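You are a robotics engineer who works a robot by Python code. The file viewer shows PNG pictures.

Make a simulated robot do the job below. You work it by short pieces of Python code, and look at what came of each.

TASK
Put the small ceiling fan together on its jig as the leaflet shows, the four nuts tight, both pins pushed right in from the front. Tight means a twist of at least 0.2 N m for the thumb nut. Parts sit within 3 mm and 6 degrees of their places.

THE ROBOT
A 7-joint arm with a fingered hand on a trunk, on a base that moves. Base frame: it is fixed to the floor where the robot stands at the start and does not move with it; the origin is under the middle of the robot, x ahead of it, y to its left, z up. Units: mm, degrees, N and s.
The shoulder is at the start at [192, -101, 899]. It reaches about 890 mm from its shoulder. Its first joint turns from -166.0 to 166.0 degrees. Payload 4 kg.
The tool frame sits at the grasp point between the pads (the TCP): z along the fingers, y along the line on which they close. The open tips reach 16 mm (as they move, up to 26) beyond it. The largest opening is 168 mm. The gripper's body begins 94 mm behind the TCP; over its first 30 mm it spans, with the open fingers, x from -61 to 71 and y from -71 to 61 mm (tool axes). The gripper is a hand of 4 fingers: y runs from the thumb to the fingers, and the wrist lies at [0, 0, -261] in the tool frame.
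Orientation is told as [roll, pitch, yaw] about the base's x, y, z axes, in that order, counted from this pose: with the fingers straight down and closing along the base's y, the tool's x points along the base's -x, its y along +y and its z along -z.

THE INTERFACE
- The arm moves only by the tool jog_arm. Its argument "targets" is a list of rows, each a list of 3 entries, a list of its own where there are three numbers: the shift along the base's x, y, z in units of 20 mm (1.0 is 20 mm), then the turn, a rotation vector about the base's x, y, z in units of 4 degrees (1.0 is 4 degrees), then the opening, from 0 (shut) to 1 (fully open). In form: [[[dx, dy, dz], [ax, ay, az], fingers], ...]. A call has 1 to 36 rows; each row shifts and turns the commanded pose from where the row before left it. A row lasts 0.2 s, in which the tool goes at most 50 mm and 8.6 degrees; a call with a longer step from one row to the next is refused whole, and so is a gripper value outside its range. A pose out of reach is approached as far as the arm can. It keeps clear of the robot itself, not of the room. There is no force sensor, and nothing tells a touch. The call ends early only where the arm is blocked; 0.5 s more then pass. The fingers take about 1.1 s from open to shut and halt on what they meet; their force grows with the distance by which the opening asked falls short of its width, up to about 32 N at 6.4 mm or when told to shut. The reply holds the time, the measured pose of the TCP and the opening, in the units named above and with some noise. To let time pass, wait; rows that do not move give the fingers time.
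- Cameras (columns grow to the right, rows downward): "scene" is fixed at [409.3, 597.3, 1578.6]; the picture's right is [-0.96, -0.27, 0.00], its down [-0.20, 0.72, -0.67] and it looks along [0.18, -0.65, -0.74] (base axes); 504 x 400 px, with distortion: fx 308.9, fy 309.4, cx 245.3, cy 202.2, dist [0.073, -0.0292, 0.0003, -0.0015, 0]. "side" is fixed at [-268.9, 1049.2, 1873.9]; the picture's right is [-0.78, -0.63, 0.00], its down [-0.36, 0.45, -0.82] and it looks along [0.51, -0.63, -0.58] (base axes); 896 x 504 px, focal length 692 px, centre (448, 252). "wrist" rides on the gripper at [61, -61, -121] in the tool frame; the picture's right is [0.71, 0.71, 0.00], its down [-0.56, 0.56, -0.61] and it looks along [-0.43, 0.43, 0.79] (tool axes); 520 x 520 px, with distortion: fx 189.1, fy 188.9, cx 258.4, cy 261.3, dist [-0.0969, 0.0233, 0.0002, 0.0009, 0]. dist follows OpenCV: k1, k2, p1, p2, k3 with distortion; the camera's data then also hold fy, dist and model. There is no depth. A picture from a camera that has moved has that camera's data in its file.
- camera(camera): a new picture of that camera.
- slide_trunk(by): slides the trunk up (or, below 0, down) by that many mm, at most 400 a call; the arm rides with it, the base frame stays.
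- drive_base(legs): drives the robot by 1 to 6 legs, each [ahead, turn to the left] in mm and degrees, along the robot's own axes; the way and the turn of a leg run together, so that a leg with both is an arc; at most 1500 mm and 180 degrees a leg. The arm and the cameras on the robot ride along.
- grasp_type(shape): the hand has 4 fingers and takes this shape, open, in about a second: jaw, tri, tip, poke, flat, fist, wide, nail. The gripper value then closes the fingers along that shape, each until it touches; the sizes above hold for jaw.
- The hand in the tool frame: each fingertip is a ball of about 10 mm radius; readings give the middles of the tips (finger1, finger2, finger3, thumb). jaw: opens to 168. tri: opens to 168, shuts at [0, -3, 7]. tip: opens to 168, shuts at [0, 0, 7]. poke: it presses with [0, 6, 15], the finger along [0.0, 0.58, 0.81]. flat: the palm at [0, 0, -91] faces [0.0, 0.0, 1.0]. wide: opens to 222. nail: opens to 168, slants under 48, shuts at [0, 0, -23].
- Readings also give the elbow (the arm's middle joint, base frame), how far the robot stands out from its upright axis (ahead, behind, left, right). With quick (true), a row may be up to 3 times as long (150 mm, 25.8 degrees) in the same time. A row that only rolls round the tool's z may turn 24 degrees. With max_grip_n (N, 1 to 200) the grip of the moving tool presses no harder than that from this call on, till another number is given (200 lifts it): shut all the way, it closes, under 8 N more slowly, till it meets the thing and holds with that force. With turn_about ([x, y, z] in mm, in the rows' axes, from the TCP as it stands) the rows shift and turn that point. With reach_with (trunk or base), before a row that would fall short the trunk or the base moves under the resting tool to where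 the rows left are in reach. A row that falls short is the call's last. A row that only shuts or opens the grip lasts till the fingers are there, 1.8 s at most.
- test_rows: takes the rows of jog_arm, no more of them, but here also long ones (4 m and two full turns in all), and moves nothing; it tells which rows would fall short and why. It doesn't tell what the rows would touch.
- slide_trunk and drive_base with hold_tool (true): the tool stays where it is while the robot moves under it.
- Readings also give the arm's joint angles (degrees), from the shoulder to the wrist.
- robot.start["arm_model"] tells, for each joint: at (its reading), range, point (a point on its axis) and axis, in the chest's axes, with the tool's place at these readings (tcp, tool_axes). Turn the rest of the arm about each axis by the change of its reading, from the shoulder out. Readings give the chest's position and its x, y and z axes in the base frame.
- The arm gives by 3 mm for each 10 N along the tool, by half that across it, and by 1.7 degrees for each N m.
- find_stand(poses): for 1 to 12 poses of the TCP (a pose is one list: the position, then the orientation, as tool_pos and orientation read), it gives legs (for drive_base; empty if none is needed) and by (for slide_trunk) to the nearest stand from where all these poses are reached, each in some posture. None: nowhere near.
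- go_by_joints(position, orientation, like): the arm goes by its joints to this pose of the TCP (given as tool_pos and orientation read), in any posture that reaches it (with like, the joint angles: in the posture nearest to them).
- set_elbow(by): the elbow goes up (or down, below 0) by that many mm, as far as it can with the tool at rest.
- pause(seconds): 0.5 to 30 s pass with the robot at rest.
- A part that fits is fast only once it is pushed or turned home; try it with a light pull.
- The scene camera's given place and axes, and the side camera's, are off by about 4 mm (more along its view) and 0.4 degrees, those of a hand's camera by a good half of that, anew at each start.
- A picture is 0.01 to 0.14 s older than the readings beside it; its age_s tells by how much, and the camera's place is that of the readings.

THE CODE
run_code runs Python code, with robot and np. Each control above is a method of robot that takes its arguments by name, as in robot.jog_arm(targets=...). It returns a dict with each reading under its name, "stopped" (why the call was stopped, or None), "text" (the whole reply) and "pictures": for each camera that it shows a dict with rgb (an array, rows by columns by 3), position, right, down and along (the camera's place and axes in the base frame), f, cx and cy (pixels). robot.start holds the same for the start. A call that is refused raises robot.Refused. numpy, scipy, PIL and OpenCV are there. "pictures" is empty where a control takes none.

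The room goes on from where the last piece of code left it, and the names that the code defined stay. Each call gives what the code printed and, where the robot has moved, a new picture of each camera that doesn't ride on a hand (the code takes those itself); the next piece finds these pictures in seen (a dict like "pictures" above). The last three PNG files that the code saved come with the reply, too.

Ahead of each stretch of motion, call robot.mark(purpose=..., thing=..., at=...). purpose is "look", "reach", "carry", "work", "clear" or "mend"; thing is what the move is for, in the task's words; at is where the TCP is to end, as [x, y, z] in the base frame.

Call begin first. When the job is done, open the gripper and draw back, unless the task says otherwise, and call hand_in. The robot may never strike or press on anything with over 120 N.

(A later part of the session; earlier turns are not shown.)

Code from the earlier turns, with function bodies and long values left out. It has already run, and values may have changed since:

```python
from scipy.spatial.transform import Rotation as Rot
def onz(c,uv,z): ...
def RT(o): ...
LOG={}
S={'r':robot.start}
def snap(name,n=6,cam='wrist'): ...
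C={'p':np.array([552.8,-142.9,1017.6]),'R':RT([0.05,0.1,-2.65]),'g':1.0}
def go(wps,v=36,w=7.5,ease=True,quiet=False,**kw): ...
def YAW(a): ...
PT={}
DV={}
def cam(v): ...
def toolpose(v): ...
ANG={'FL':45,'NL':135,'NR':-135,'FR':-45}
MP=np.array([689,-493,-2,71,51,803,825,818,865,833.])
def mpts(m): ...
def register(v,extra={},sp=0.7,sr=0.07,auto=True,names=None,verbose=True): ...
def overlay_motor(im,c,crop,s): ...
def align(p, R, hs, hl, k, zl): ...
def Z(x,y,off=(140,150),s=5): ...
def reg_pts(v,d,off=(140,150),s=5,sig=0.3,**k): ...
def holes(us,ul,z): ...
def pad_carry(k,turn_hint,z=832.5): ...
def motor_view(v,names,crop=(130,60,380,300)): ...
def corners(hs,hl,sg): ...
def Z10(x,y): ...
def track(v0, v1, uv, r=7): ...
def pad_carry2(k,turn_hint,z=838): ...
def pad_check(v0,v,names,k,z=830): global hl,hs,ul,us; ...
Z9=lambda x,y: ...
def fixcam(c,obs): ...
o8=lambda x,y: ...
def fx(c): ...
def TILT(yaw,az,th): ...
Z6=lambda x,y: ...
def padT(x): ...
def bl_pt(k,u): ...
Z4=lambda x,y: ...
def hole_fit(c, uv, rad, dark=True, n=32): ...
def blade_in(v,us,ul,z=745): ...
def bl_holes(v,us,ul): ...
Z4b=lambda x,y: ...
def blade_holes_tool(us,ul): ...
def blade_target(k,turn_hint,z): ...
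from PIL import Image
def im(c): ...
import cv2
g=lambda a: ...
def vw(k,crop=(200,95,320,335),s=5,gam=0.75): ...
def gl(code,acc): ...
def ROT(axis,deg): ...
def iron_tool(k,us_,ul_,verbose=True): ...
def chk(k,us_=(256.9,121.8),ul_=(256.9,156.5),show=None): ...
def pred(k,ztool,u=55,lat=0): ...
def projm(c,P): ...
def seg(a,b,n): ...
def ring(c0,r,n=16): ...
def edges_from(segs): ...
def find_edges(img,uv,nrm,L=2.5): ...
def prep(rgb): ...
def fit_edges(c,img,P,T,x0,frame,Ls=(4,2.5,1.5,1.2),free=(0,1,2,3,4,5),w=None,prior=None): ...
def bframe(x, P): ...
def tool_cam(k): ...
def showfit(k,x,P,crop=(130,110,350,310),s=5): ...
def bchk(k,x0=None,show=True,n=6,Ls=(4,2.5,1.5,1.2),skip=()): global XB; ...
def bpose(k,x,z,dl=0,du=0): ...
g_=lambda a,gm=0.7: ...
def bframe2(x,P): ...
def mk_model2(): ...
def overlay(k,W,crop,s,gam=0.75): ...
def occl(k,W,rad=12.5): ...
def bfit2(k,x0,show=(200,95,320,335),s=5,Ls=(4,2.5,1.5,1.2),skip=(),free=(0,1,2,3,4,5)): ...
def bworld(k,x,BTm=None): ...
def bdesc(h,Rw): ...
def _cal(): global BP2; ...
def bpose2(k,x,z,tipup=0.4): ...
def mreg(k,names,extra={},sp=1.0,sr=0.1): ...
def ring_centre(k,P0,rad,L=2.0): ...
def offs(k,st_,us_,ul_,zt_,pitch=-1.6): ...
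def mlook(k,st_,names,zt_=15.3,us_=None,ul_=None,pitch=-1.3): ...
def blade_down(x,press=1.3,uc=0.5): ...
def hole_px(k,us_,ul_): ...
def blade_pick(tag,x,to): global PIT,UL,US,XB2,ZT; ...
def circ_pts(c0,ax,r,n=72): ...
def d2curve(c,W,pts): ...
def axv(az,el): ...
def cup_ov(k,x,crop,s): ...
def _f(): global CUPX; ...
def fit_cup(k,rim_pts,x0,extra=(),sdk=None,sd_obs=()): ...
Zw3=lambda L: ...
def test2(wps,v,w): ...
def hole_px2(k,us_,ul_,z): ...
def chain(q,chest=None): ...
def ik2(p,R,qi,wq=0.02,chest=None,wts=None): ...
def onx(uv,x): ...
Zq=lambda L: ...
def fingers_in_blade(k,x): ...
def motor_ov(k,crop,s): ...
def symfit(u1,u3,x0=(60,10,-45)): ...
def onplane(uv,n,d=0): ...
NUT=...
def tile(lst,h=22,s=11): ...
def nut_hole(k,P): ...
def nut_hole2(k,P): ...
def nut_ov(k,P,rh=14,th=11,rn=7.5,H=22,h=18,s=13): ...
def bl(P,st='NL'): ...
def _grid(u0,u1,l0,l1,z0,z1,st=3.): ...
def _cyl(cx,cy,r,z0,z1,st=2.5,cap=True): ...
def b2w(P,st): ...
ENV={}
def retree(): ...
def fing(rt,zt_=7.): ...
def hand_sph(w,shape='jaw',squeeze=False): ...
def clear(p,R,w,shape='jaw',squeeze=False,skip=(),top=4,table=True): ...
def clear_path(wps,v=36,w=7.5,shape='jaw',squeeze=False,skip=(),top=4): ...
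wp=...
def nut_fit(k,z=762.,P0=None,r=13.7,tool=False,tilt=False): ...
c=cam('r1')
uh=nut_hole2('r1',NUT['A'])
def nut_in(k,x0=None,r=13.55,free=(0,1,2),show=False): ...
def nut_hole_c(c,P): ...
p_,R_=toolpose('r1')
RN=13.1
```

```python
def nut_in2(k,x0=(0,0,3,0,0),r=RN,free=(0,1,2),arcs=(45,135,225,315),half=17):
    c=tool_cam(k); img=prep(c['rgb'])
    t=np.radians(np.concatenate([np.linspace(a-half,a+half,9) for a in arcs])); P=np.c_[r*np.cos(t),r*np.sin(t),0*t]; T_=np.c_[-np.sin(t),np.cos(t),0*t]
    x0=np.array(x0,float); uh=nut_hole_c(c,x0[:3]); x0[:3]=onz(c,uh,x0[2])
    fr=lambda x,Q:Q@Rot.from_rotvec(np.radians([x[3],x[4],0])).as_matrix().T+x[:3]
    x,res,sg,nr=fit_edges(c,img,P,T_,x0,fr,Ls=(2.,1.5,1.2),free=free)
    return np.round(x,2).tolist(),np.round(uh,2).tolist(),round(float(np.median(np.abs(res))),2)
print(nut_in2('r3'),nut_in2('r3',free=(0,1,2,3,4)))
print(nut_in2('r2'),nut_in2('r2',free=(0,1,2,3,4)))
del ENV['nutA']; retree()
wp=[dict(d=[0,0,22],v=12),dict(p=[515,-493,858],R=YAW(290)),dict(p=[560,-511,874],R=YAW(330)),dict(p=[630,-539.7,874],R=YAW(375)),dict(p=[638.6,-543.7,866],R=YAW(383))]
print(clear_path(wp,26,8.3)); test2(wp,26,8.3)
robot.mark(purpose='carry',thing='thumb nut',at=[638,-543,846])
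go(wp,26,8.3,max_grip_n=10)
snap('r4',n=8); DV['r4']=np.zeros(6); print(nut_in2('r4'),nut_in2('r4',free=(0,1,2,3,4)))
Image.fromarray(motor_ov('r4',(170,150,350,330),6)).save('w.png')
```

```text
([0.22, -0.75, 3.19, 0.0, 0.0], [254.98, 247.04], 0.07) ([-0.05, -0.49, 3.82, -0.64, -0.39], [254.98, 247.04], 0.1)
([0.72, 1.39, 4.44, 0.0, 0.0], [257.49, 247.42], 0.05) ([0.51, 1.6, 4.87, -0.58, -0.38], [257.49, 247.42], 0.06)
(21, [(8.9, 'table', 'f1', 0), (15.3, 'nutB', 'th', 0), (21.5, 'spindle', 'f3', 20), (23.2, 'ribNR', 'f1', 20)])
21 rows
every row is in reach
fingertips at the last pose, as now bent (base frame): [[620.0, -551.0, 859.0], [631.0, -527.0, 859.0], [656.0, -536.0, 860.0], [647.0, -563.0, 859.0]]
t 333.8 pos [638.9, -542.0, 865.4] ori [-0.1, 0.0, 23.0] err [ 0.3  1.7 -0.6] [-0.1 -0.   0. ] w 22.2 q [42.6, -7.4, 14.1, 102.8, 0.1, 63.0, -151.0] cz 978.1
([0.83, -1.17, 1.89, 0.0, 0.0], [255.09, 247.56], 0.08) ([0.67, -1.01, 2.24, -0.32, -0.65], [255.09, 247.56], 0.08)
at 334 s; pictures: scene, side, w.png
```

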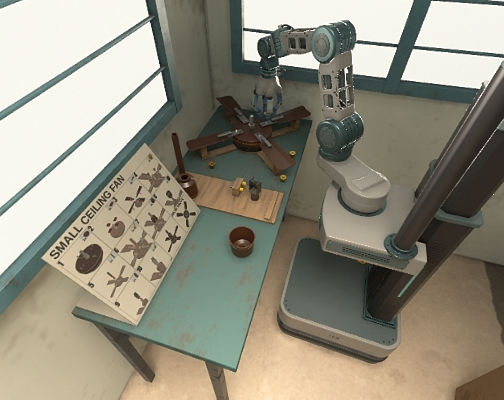

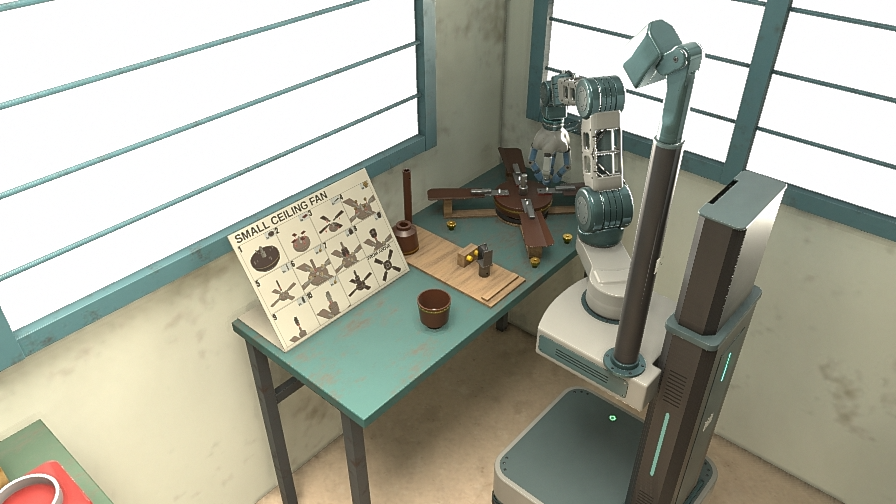

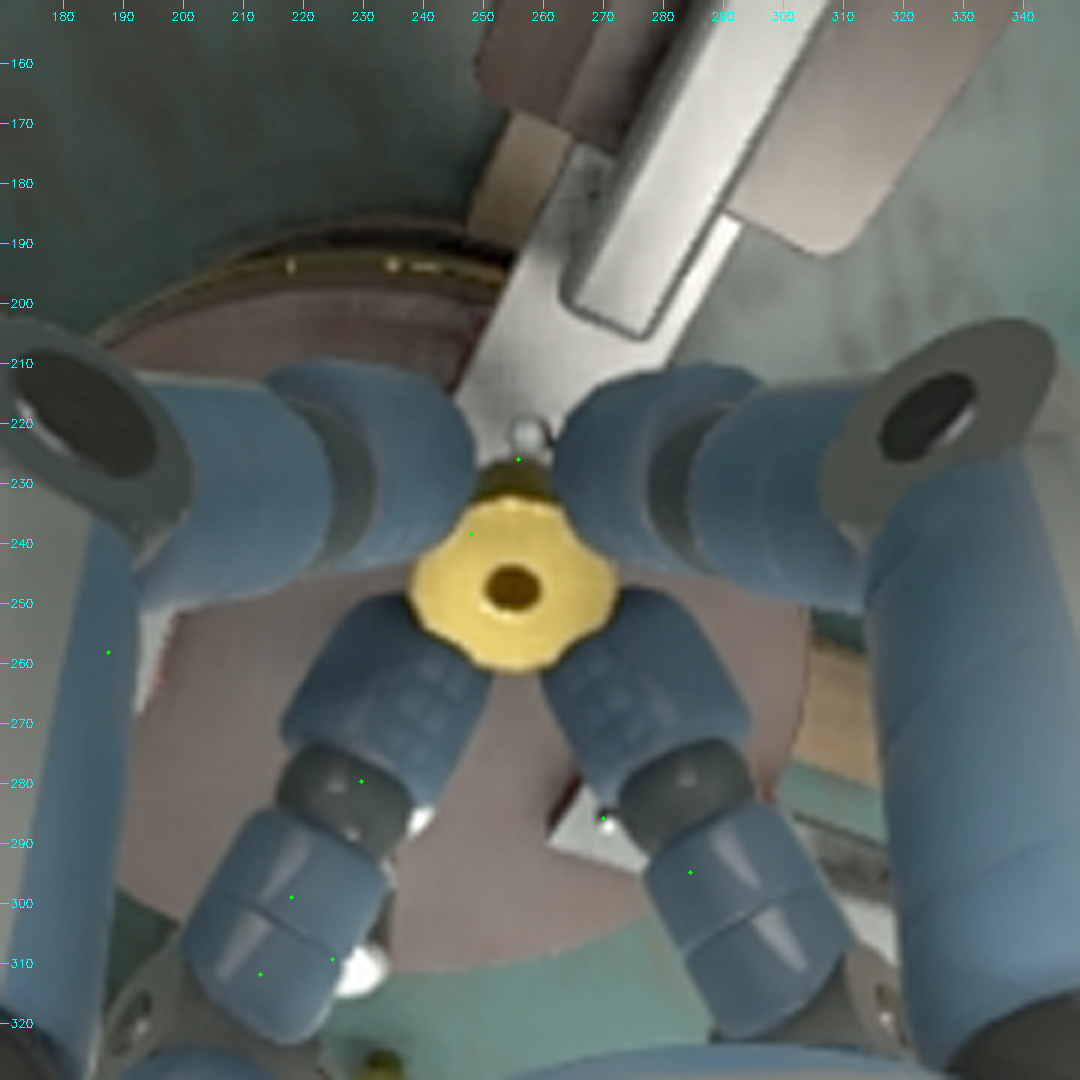

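```python
Image.fromarray(motor_ov('r4',(235,195,295,255),16)).save('w.png')
Image.fromarray(motor_ov('r4',(205,265,295,325),12)).save('w2.png')
print({k:np.round(DV[k],2) for k in ('p8','p9','p10','p11','p12','k7','k8','k9') if k in DV})
c=cam('r4'); print(c['position'],toolpose('r4')[0],LOG['r4']['position'],LOG['r4'].get('age_s'))
for z in (826.4,820,814.5): print(z,onz(c,(257.5,222),z))
```

```text
{'p8': array([ 1. , -0.4, -0.2, -0. , -0. , -0. ]), 'p9': array([ 1.3, -0.3, -0.5, -0. , -0. , -0. ]), 'p10': array([0., 0., 0., 0., 0., 0.]), 'p11': array([0., 0., 0., 0., 0., 0.]), 'p12': array([0., 0., 0., 0., 0., 0.]), 'k7': array([ 0.4, -1.2,  0.5, -0. ,  0. ,  0. ]), 'k8': array([-0.1,  0.8, -0.1,  0. ,  0. ,  0. ]), 'k9': array([ 0.6, -0.2, -1.2, -0. ,  0. ,  0.1])}
[ 605.  -619.1  986.9] [ 638.3 -542.4  866.3] [ 606.1 -621.7  986.9] 0.032
826.4 [ 635.2 -546.1  826.4]
820 [ 636.4 -543.2  820. ]
814.5 [ 637.4 -540.7  814.5]
at 334 s; pictures: w.png, w2.png
```

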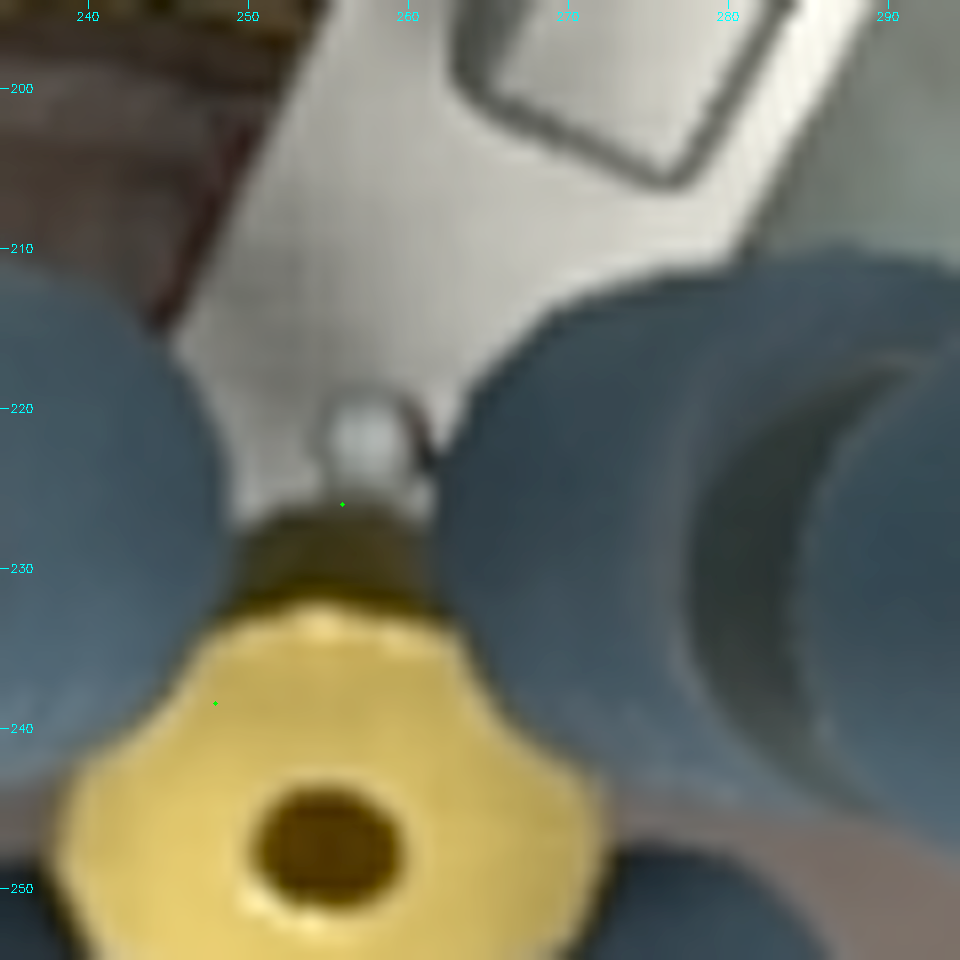

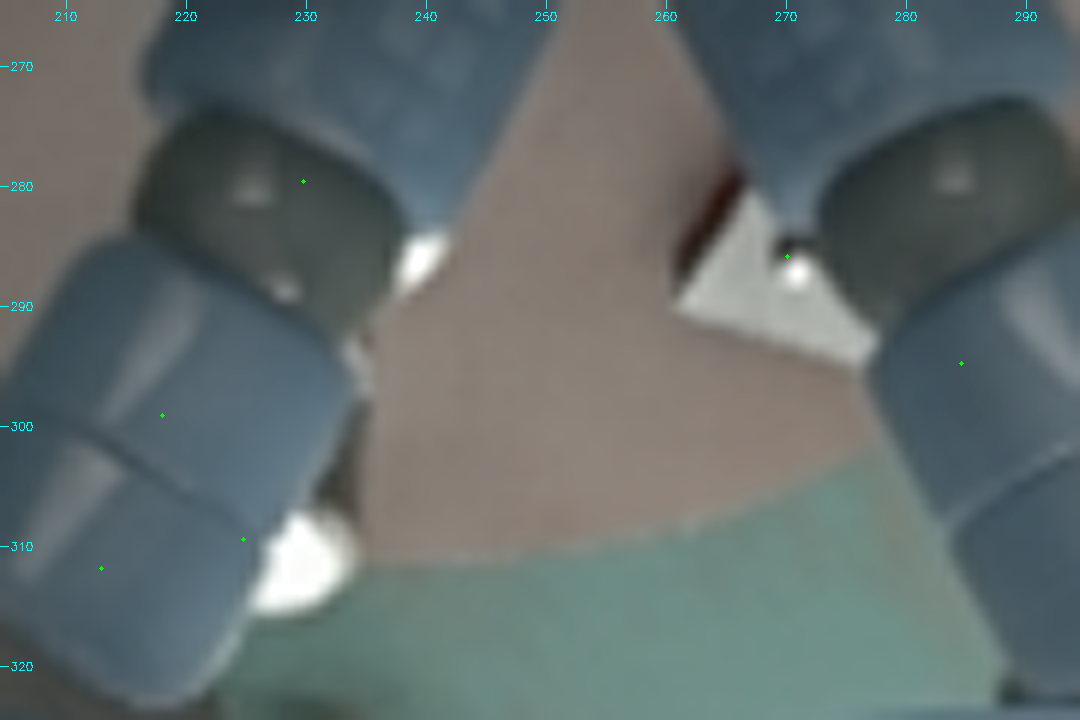

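```python
for st in ANG: PT['h'+st]=np.r_[PT['s'+st][:2],814.5]
c=cam('r4'); img=prep(c['rgb'])
t=np.radians(np.linspace(100,230,14)); P=np.c_[7.6*np.cos(t),7.6*np.sin(t),0*t]; T_=np.c_[-np.sin(t),np.cos(t),0*t]
print(projm(c,P+PT['spin']).round(1).tolist())
mreg('r4',[],extra={'hNR':(257.6,222.3),'gNL':(270.8,287.0),'spin':(226.8,311.3)},sp=1.5,sr=0.15)
p_,R_=toolpose('r4'); NI=np.array([0.5,-0.9,2.6]); top=p_+R_@NI; print(p_,top,'need',PT['sNR']-(top+R_@[0,0,21.7]))
def ov_pts(k,crop,s,sets,gam=0.75):
    a=vw(k,crop,s,gam).copy(); c=cam(k)
    for P,col in sets:
        for q in projm(c,P):
            if np.all(np.abs(q)<2000): cv2.circle(a,(int(round((q[0]+.5-crop[0])*s)),int(round((q[1]+.5-crop[1])*s))),1,col,-1)
    return a
def stud_sets(st):
    u=np.linspace(44,118,38)
    return [(ring(PT['h'+st],3,16)[0],(255,0,0)),(ring(PT['s'+st],3,16)[0],(0,255,0)),(b2w(np.r_[np.c_[u,0*u+13.3,0*u+814.5],np.c_[u,0*u-13.3,0*u+814.5]],st),(255,255,0)),(ring(PT['spin'],8,24)[0],(255,0,0)),(ring(np.r_[MP[:2],808.9],87,200)[0],(0,255,255))]
Image.fromarray(ov_pts('r4',(200,180,310,325),8,stud_sets('NR')+stud_sets('NL'))).save('w.png')
```

```text
[[229.6, 313.5], [230.6, 313.0], [231.4, 312.4], [232.0, 311.7], [232.4, 311.0], [232.6, 310.1], [232.6, 309.3], [232.3, 308.4], [231.7, 307.6], [231.0, 306.8], [230.1, 306.1], [229.0, 305.5], [227.7, 305.0], [226.4, 304.7]]
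reg r4 [0.79, -2.33, -0.51, 0.01, 0.04, -0.02] {'hNR': [0.0, -0.0], 'gNL': [-0.5, -0.2], 'spin': [0.2, 0.2]}
[ 639.  -544.7  865.8] [ 638.9 -545.7  863.2] need [ -0.8   2.9 -15.1]
at 334 s; pictures: w.png
```

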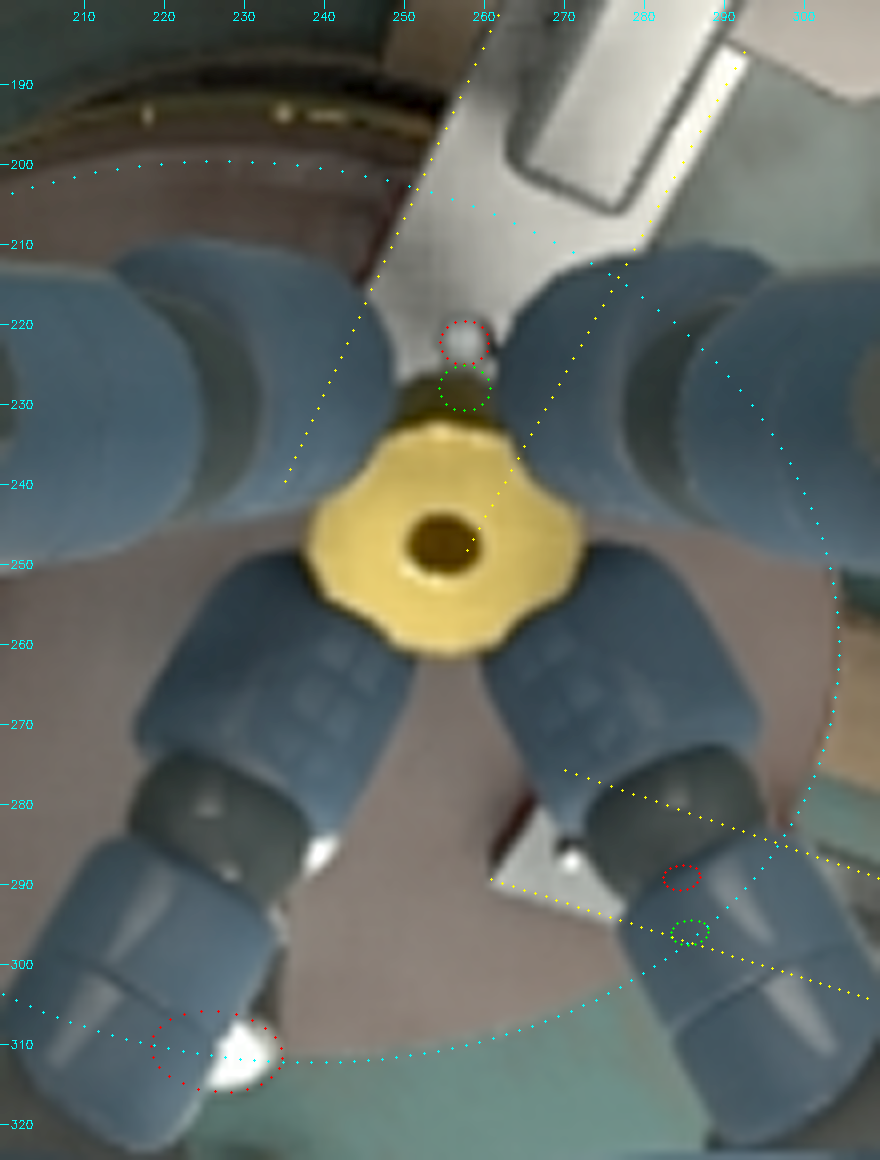

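```python
go([dict(d=[-0.8,2.6,-8.5],n=3),dict(d=[0,0,0],n=1)],max_grip_n=10)
snap('r5',n=10); DV['r5']=np.zeros(6); print(nut_in2('r5'),nut_in2('r5',free=(0,1,2,3,4)),S['r']['fingertips'])
Image.fromarray(ov_pts('r5',(200,180,310,330),8,stud_sets('NR')+stud_sets('NL'))).save('w.png')
Image.fromarray(ov_pts('r5',(240,205,280,245),22,[])).save('w2.png')
```

```text
t 334.9 pos [637.9, -540.8, 857.5] ori [-0.1, -0.1, 22.9] err [0.1 0.3 0. ] [-0.1 -0.1 -0.1] w 22.2 q [42.5, -7.4, 14.4, 104.2, 0.0, 61.2, -150.7] cz 978.1
([0.87, -1.18, 1.84, 0.0, 0.0], [255.1, 247.58], 0.08) ([0.75, -1.03, 2.12, 0.19, -1.06], [255.1, 247.58], 0.07) [[19.6, 0.6, 6.3], [0.6, 18.8, 7.3], [-18.7, 0.2, 6.5], [-0.4, -21.6, 6.0]]
at 335 s; pictures: scene, side, w.png, w2.png
```

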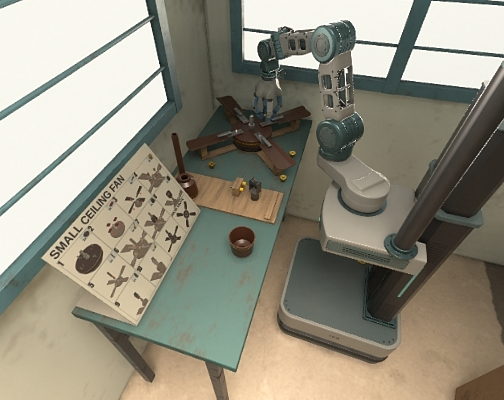

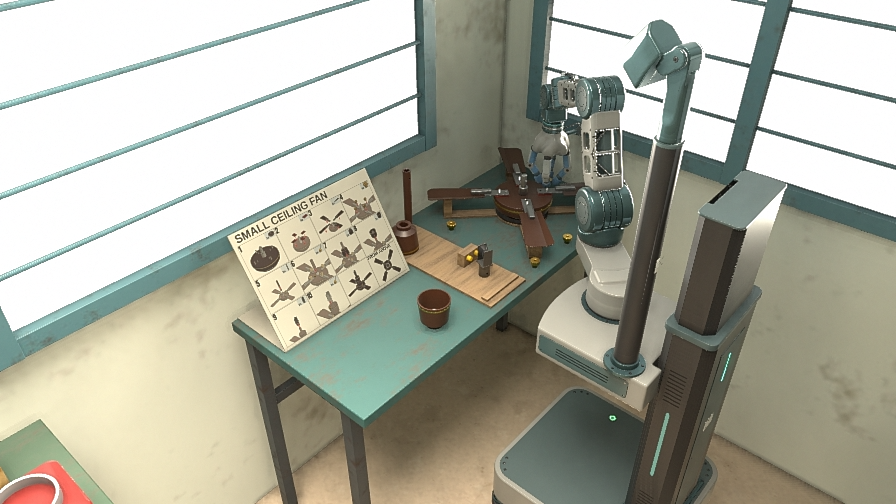

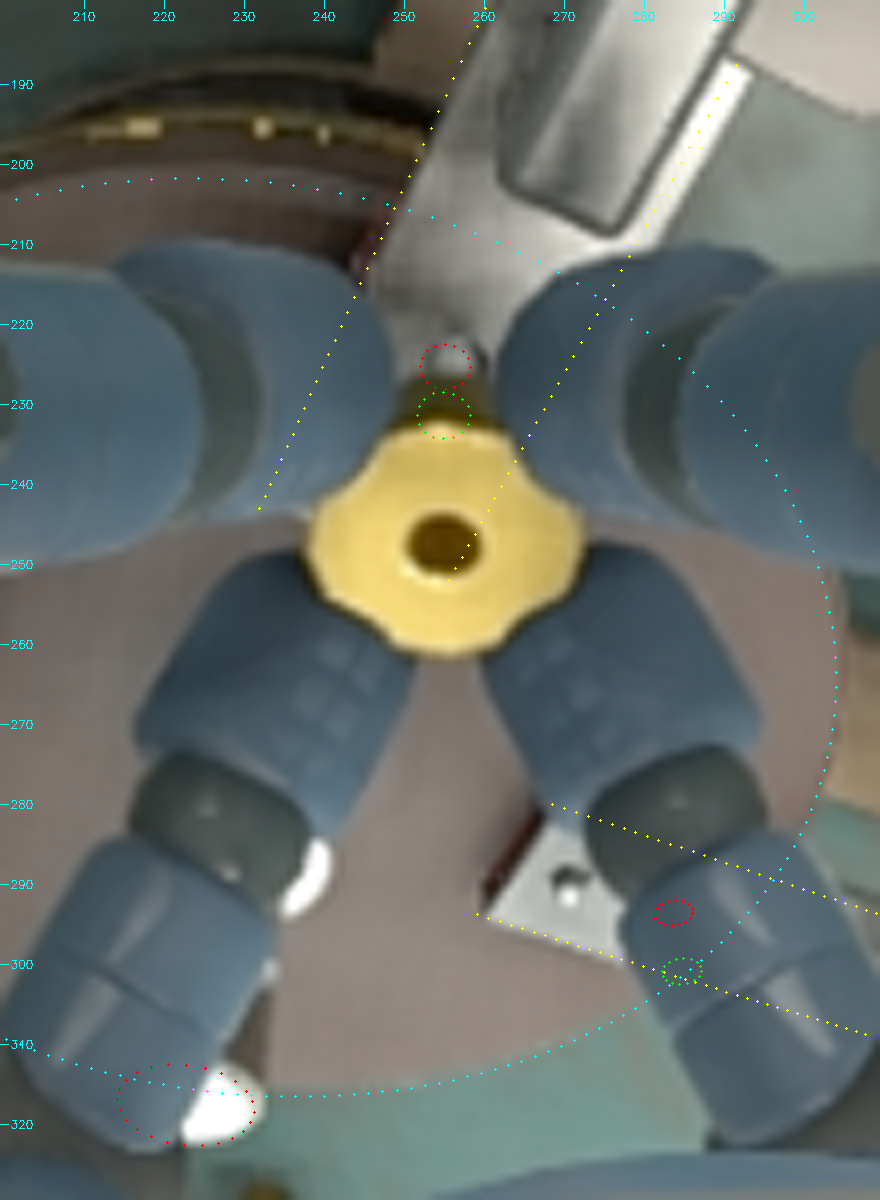

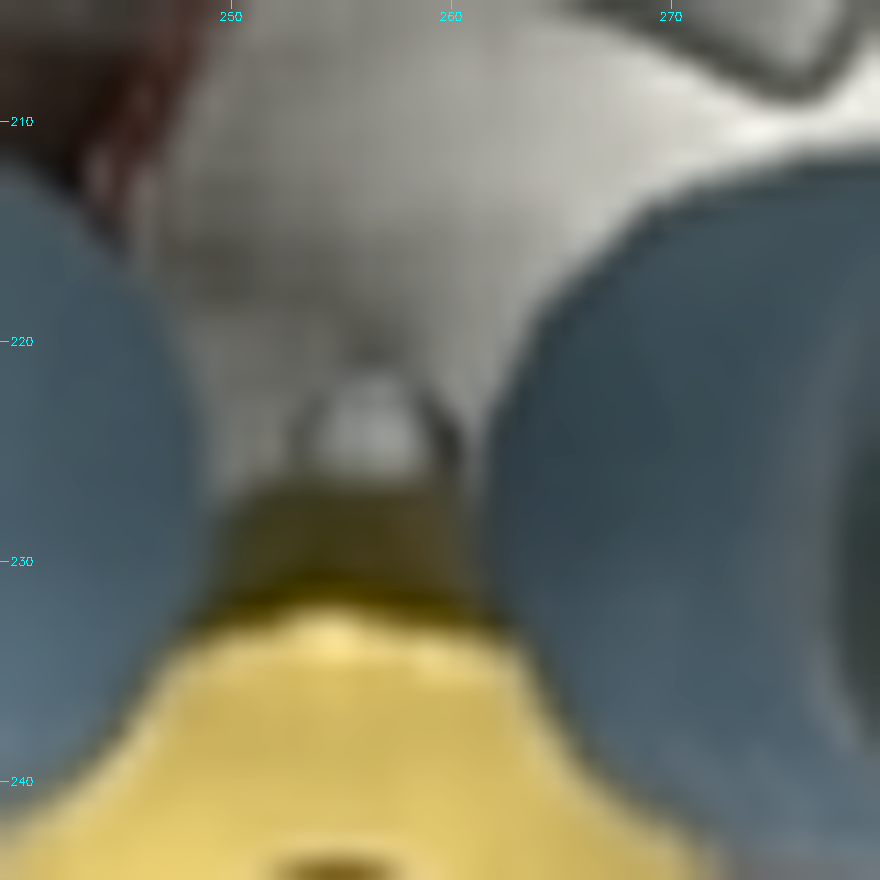

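```python
mreg('r5',[],extra={'hNR':(256.4,224.6),'gNL':(270.6,291.2),'spin':(224.0,317.6)},sp=1.5,sr=0.15)
p_,R_=toolpose('r5'); top=p_+R_@NI; need=PT['sNR']-(top+R_@[0,0,21.7]); print(p_,top,'need',need)
robot.mark(purpose='work',thing='thumb nut',at=[638,-542,846])
go([dict(d=[need[0]*0.9,need[1]*0.9,-3],n=2),dict(d=[0,0,need[2]+3-3.0],n=3),dict(d=[0,0,0],n=1)],max_grip_n=10)
snap('r6',n=8); DV['r6']=np.zeros(6); print(nut_in2('r6'),nut_in2('r6',free=(0,1,2,3,4)),S['r']['fingertips'],toolpose('r6')[0])
Image.fromarray(ov_pts('r6',(200,180,310,335),8,stud_sets('NR')+stud_sets('NL'))).save('w.png')
```

```text
reg r5 [1.42, 0.15, -0.23, 0.04, 0.01, -0.01] {'hNR': [0.1, -0.1], 'gNL': [-0.2, -0.1], 'spin': [0.1, 0.2]}
[ 638.6 -542.5  857. ] [ 638.5 -543.5  854.4] need [-0.4  0.7 -6.3]
t 336.4 pos [637.8, -539.8, 847.5] ori [-0.1, -0.1, 22.9] err [ 0.3  0.7 -0.7] [-0.1 -0.1 -0.1] w 22.2 q [42.6, -7.5, 15.0, 105.4, 0.0, 59.5, -150.6] cz 978.1
([0.97, -1.23, 1.67, 0.0, 0.0], [255.08, 247.58], 0.07) ([0.69, -0.93, 2.27, 0.35, -1.35], [255.08, 247.58], 0.07) [[19.6, 0.6, 6.3], [0.6, 18.8, 7.3], [-18.7, 0.2, 6.5], [-0.4, -21.6, 6.0]] [ 637.5 -540.6  849.1]
at 336 s; pictures: scene, side, w.png
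```

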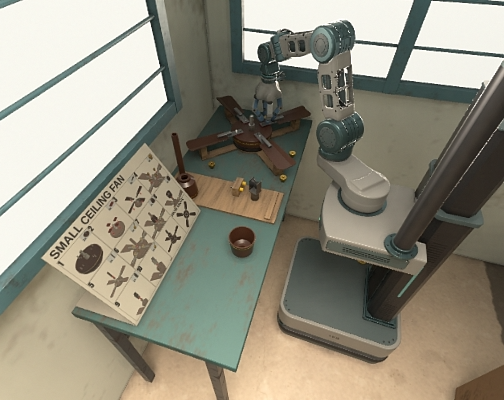

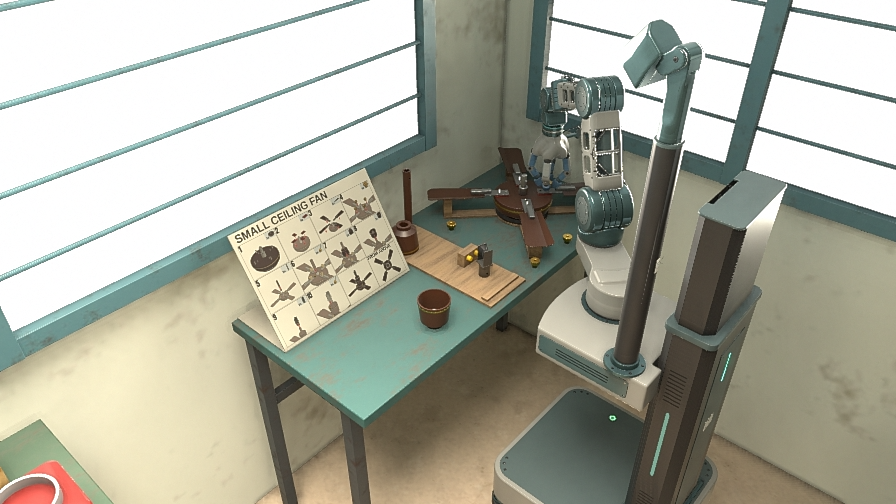

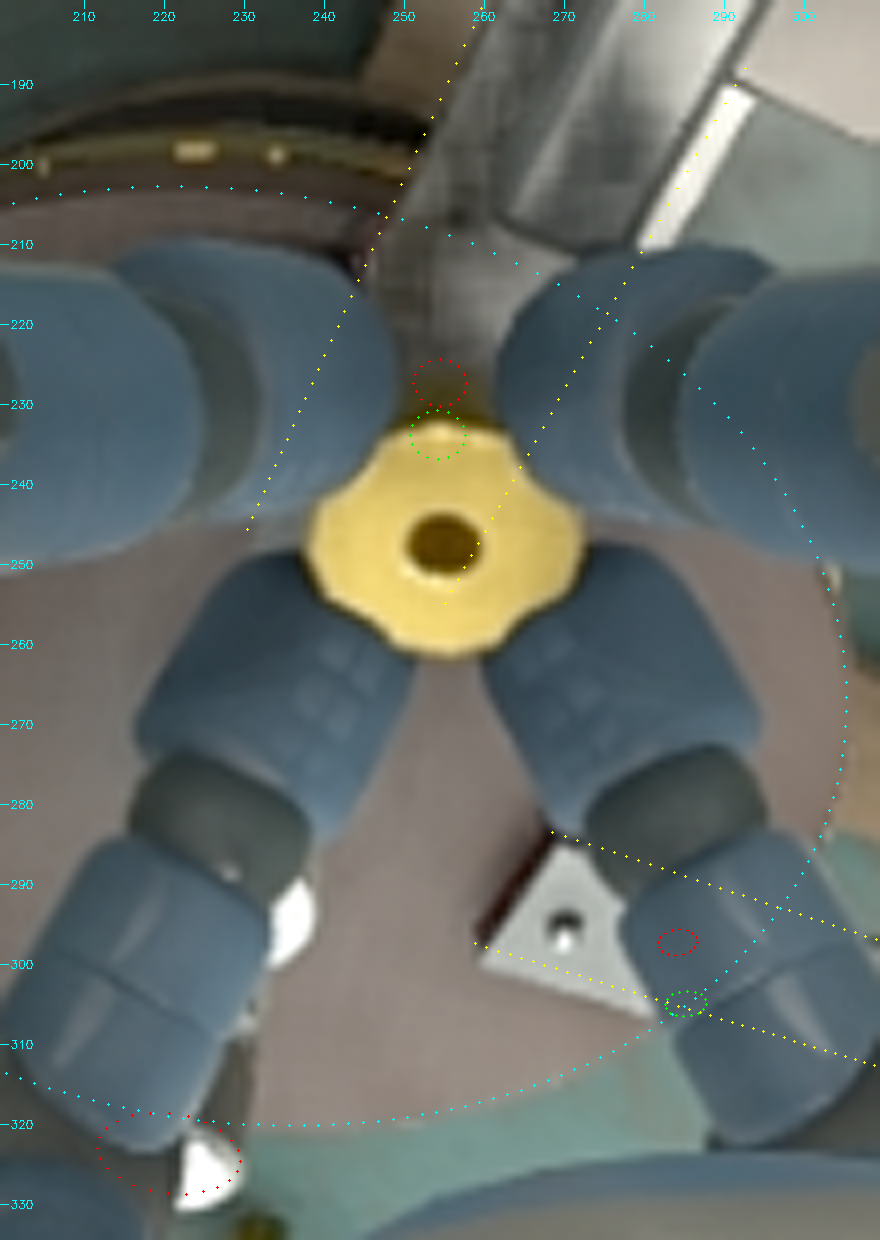

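```python
def nlook(k,st=None,crop=(200,180,310,335),n=8):
    snap(k,n=n); DV[k]=np.zeros(6); print(k,nut_in2(k),'tool',toolpose(k)[0],'cmd',C['p'],'yaw %.2f'%np.degrees(np.arctan2(-toolpose(k)[1][0,1],toolpose(k)[1][1,1])))
    if st: Image.fromarray(ov_pts(k,crop,7,sum([stud_sets(s) for s in ANG],[]))).save('w.png')
go([dict(d=[0,0,-3],n=2),dict(d=[0,0,0],n=1)],max_grip_n=10)
nlook('r7','NR')
```

```text
t 337.7 pos [637.5, -540.0, 844.3] ori [-0.2, -0.1, 22.8] err [ 0.   0.5 -0.9] [-0.1 -0.2 -0.2] w 22.2 q [42.6, -7.5, 15.3, 105.7, 0.0, 58.8, -150.6] cz 978.1
r7 ([0.61, -1.19, 2.05, 0.0, 0.0], [254.9, 247.53], 0.08) tool [ 637.  -539.9  844.7] cmd [ 637.5 -540.5  845.2] yaw 22.83
at 338 s; pictures: scene, side, w.png
```

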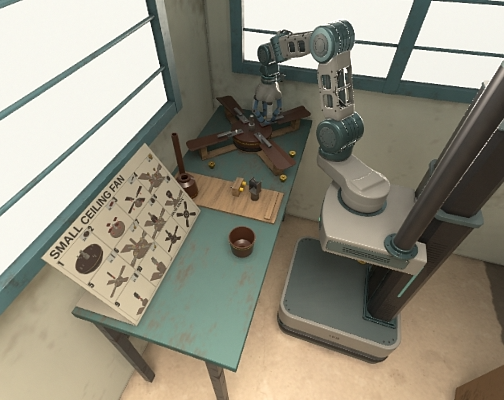

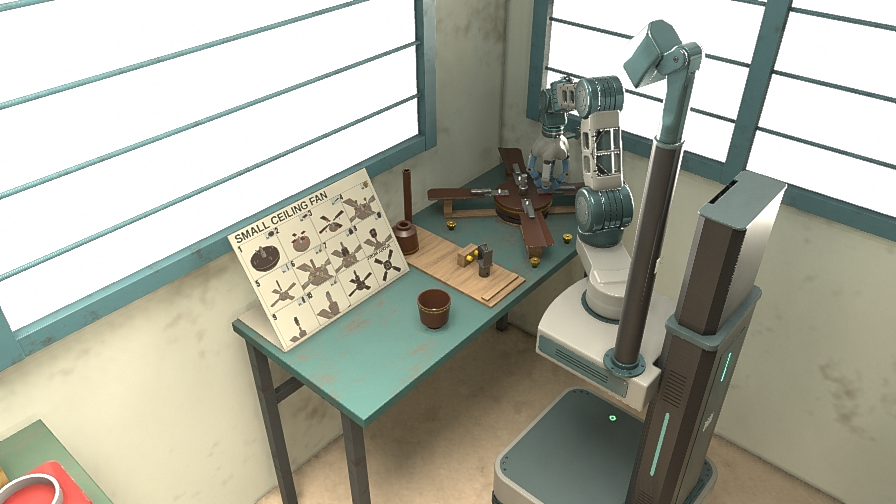

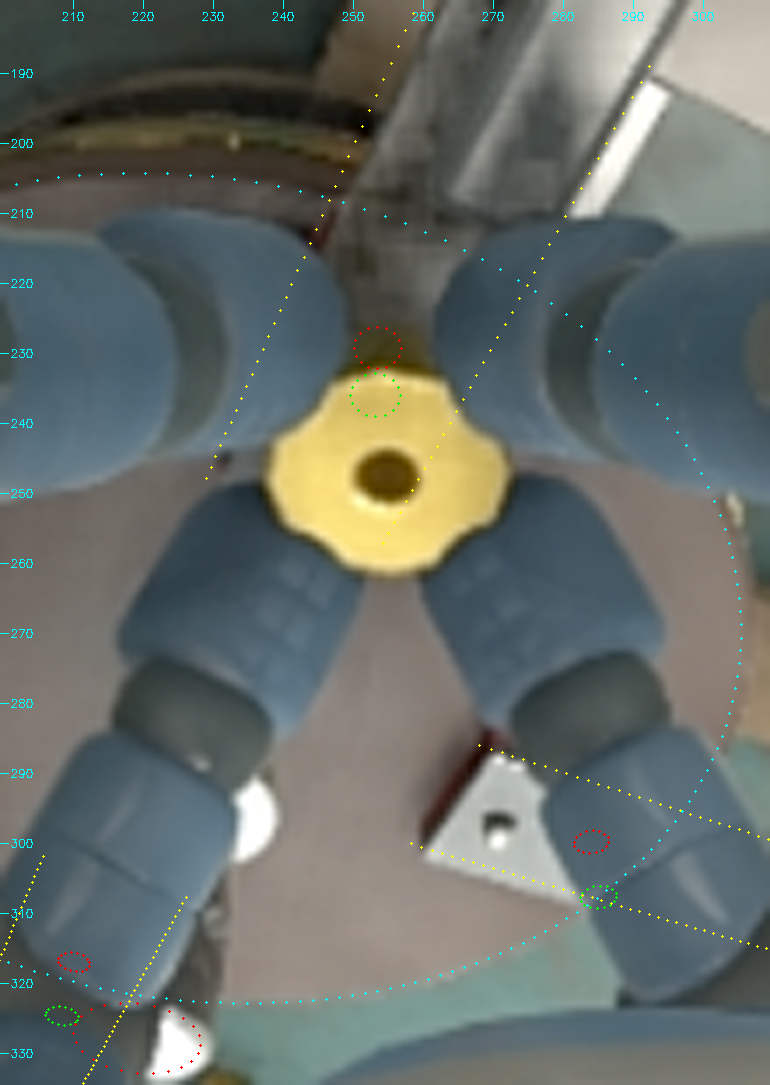

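```python
go([dict(d=[0,0,-2.5],n=2),dict(d=[0,0,0],n=1)],max_grip_n=10)
nlook('r8','NR'); print(S['r']['fingertips'])
```

```text
t 339.1 pos [637.4, -539.9, 844.1] ori [-0.3, 0.0, 22.7] err [-0.1  0.6  1.4] [-0.3 -0.1 -0.3] w 22.9 q [42.6, -7.6, 15.1, 106.0, 0.1, 58.5, -150.6] cz 978.1
r8 ([0.54, -1.34, 1.7, 0.0, 0.0], [254.75, 247.65], 0.09) tool [ 636.8 -539.8  844.4] cmd [ 637.5 -540.5  842.7] yaw 22.83
[[19.6, 0.6, 6.3], [-0.1, 17.5, 6.1], [-18.7, 0.2, 6.5], [-0.4, -21.6, 6.0]]
at 339 s; pictures: scene, side, w.png
```

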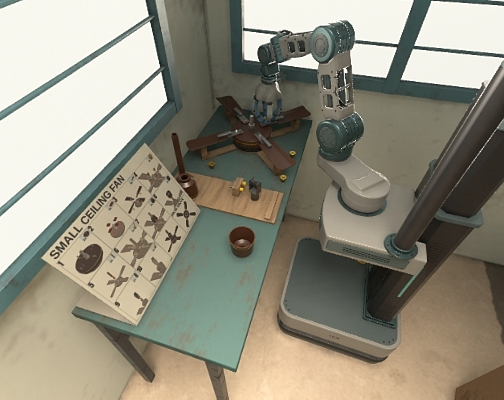

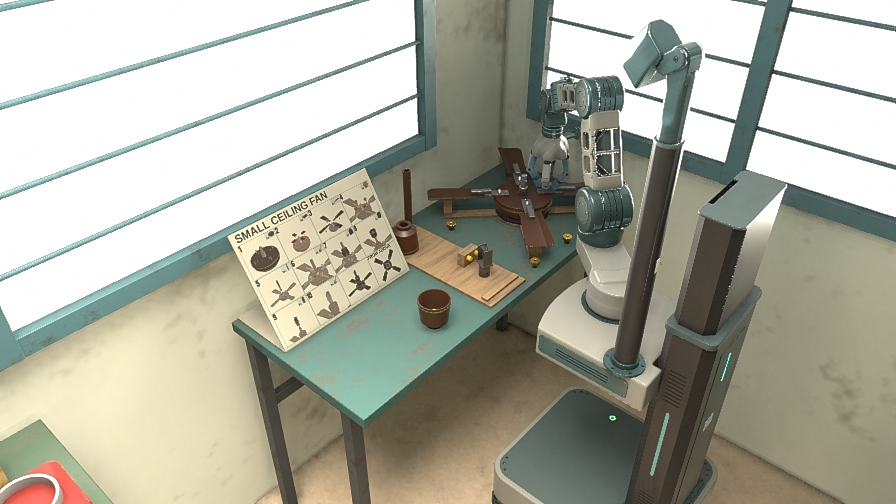

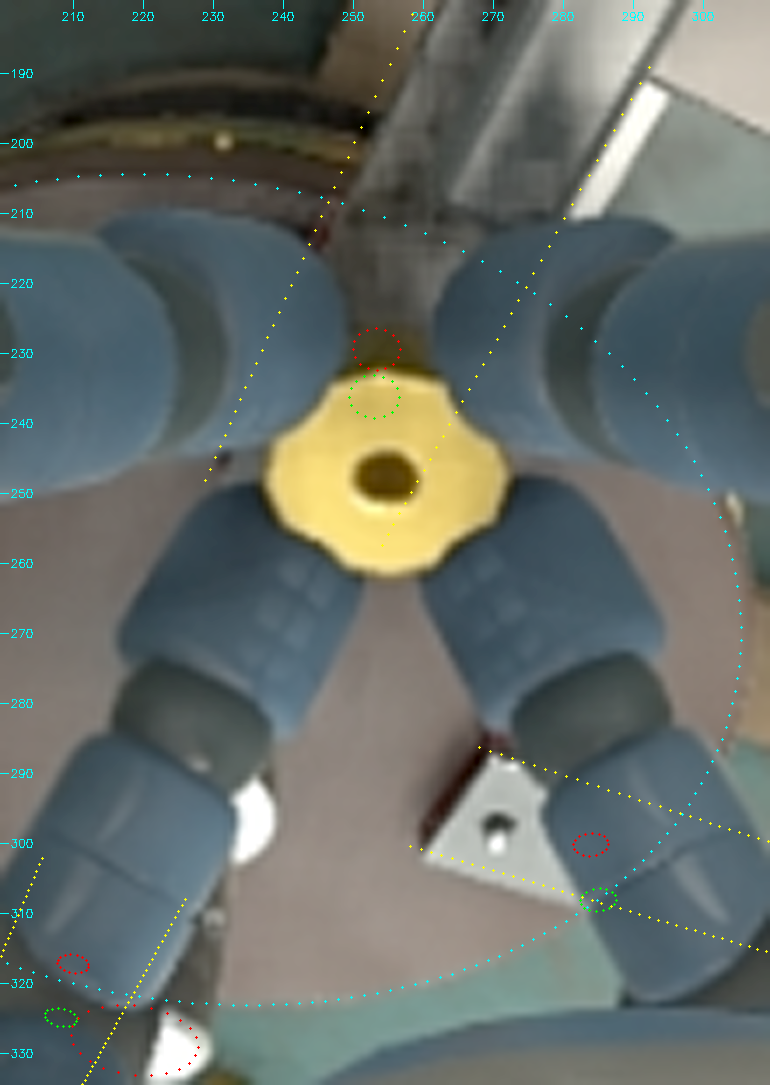

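```python
def screw(deg,dz=0,w=15,off=(0.5,-1.2),g=None,pure=False,**kw):
    n=int(np.ceil(abs(deg)/w))+1; wt=np.ones(n); wt[0]=wt[-1]=.5; wt/=wt.sum(); rows=[]
    p,R=C['p'].copy(),C['R'].copy(); o=np.array([off[0],off[1],0.]); g=C['g'] if g is None else g/168.
    for a in wt:
        ax=-R[:,2]; dR=Rot.from_rotvec(ax*np.radians(deg*a)).as_matrix(); R2=dR@R
        d=np.zeros(3) if pure else R@o-R2@o+np.array([0,0,dz*a])
        rows.append([(d/20).tolist(),(ax*deg*a/4).tolist(),float(g)]); p=p+d; R=R2
    r=robot.jog_arm(targets=rows,**kw); S['r']=r; C['p'],C['R'],C['g']=p,R,g
    if r['stopped']: print('STOPPED',r['text'])
    e=np.array(r['tool_pos'])-C['p']; er=np.degrees(Rot.from_matrix(RT(r['orientation'])@C['R'].T).as_rotvec())
    print('t',r['time_s'],'pos',r['tool_pos'],'ori',r['orientation'],'err',e,np.round(er,2).tolist(),'w',r['grip_width'],'q',r['joint angles']); return r
print(C['R'][:,2]*1000)
try: screw(-110,0,max_grip_n=10)
except robot.Refused as e:
    print('refused',e); screw(-110,0,pure=True,max_grip_n=10)
nlook('r9','NR',crop=(170,160,340,345)); print(S['r']['fingertips'])
```

```text
[   -0.     0. -1000.]
t 341.4 pos [639.3, -541.7, 843.7] ori [0.4, -0.1, -86.8] err [0.6 0.5 1. ] [-0.08, -0.4, 0.2] w 23.7 q [28.2, 13.6, 16.1, 104.8, -0.4, 58.8, -47.3]
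r9 ([0.78, -0.91, 1.35, 0.0, 0.0], [255.15, 247.76], 0.12) tool [ 638.2 -543.   842.9] cmd [ 638.7 -542.2  842.7] yaw -86.86
[[19.6, 0.6, 6.3], [0.1, 18.2, 6.8], [-18.7, 0.2, 6.5], [-0.5, -20.2, 6.0]]
at 341 s; pictures: scene, side, w.png
```

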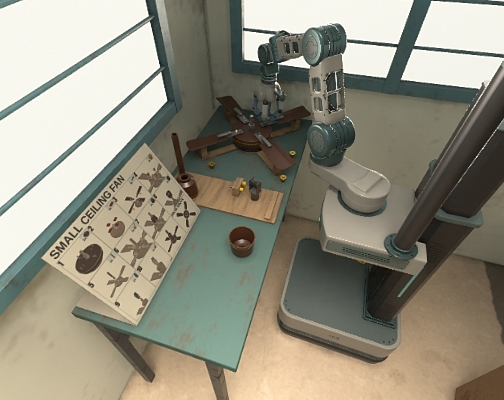

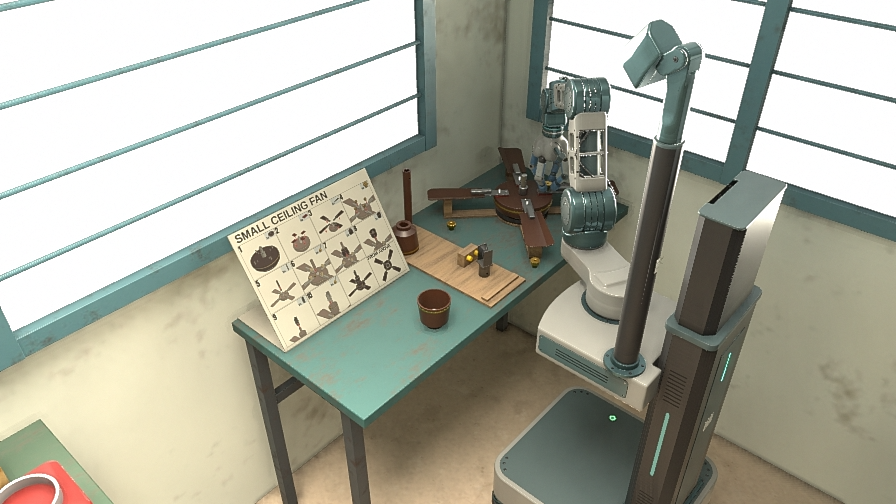

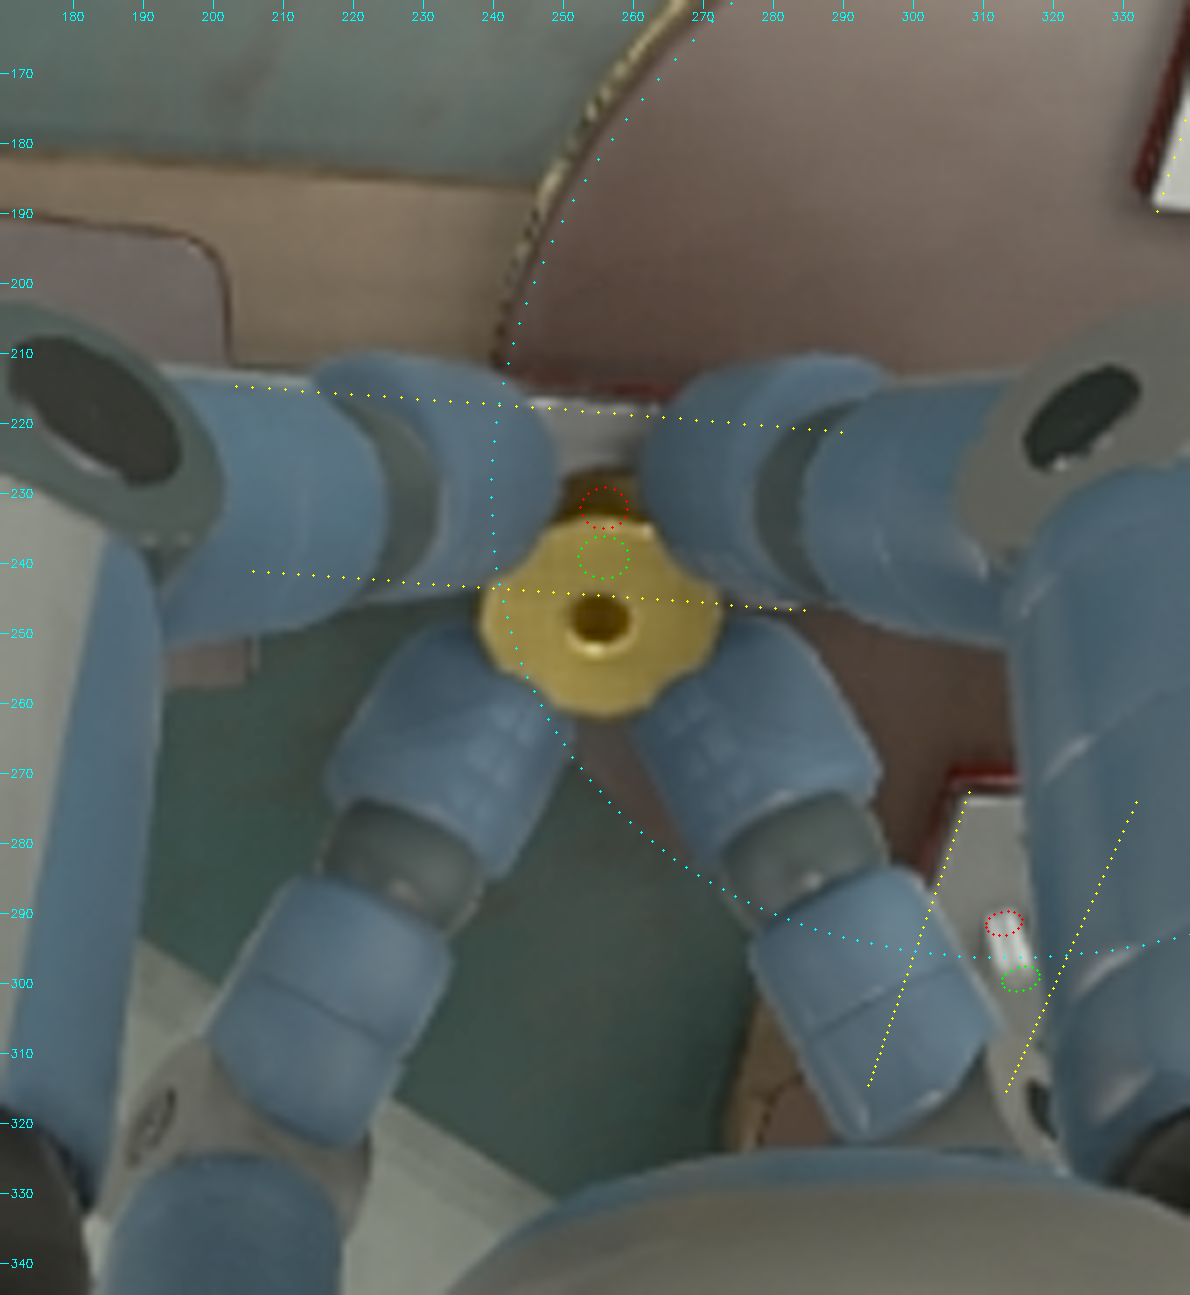

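```python
screw(-195,-0.8,w=18,off=(0.6,-1.0),max_grip_n=10)
nlook('r10','NR',crop=(170,160,340,345)); print(S['r']['fingertips'],S['r']['text'])
```

```text
t 344.4 pos [635.6, -541.0, 842.3] ori [-0.3, 0.2, 78.0] err [-1.2 -0.1  0.4] [-0.26, -0.25, 0.0] w 23.5 q [6.3, 43.8, 21.7, 96.8, -0.1, 61.2, 139.4]
r10 ([0.45, -1.05, 1.81, 0.0, 0.0], [254.78, 247.51], 0.09) tool [ 636.4 -541.3  841.9] cmd [ 636.8 -540.9  841.9] yaw 77.93
[[19.6, 0.6, 6.3], [-0.7, 17.4, 5.8], [-18.7, 0.2, 6.5], [-0.1, -20.8, 6.0]] time_s: 344.4
tool_pos: [635.6, -541.0, 842.3]
orientation: [-0.3, 0.2, 78.0]
grip_width: 23.5
shape: jaw
fingertips: [[19.6, 0.6, 6.3], [-0.7, 17.4, 5.8], [-18.7, 0.2, 6.5], [-0.1, -20.8, 6.0]]
joint angles: [6.3, 43.8, 21.7, 96.8, -0.1, 61.2, 139.4]
elbow: [470.6, -325.6, 1210.0]
joints allow a turn about the tool's z of: [30.0, -330.0]
trunk travel left (down, up): [-463.0, 127.0]
robot x, y, heading: [168.6, -192.4, -2.7]
stands out: [555.0, 255.0, 267.0, 419.0]
chest position: [169.8, -192.4, 978.1]
chest axes: [[0.9989, -0.0465, 0.0], [0.0465, 0.9989, -0.0001], [0.0, 0.0001, 1.0]]
at 344 s; pictures: scene, side, w.png
```

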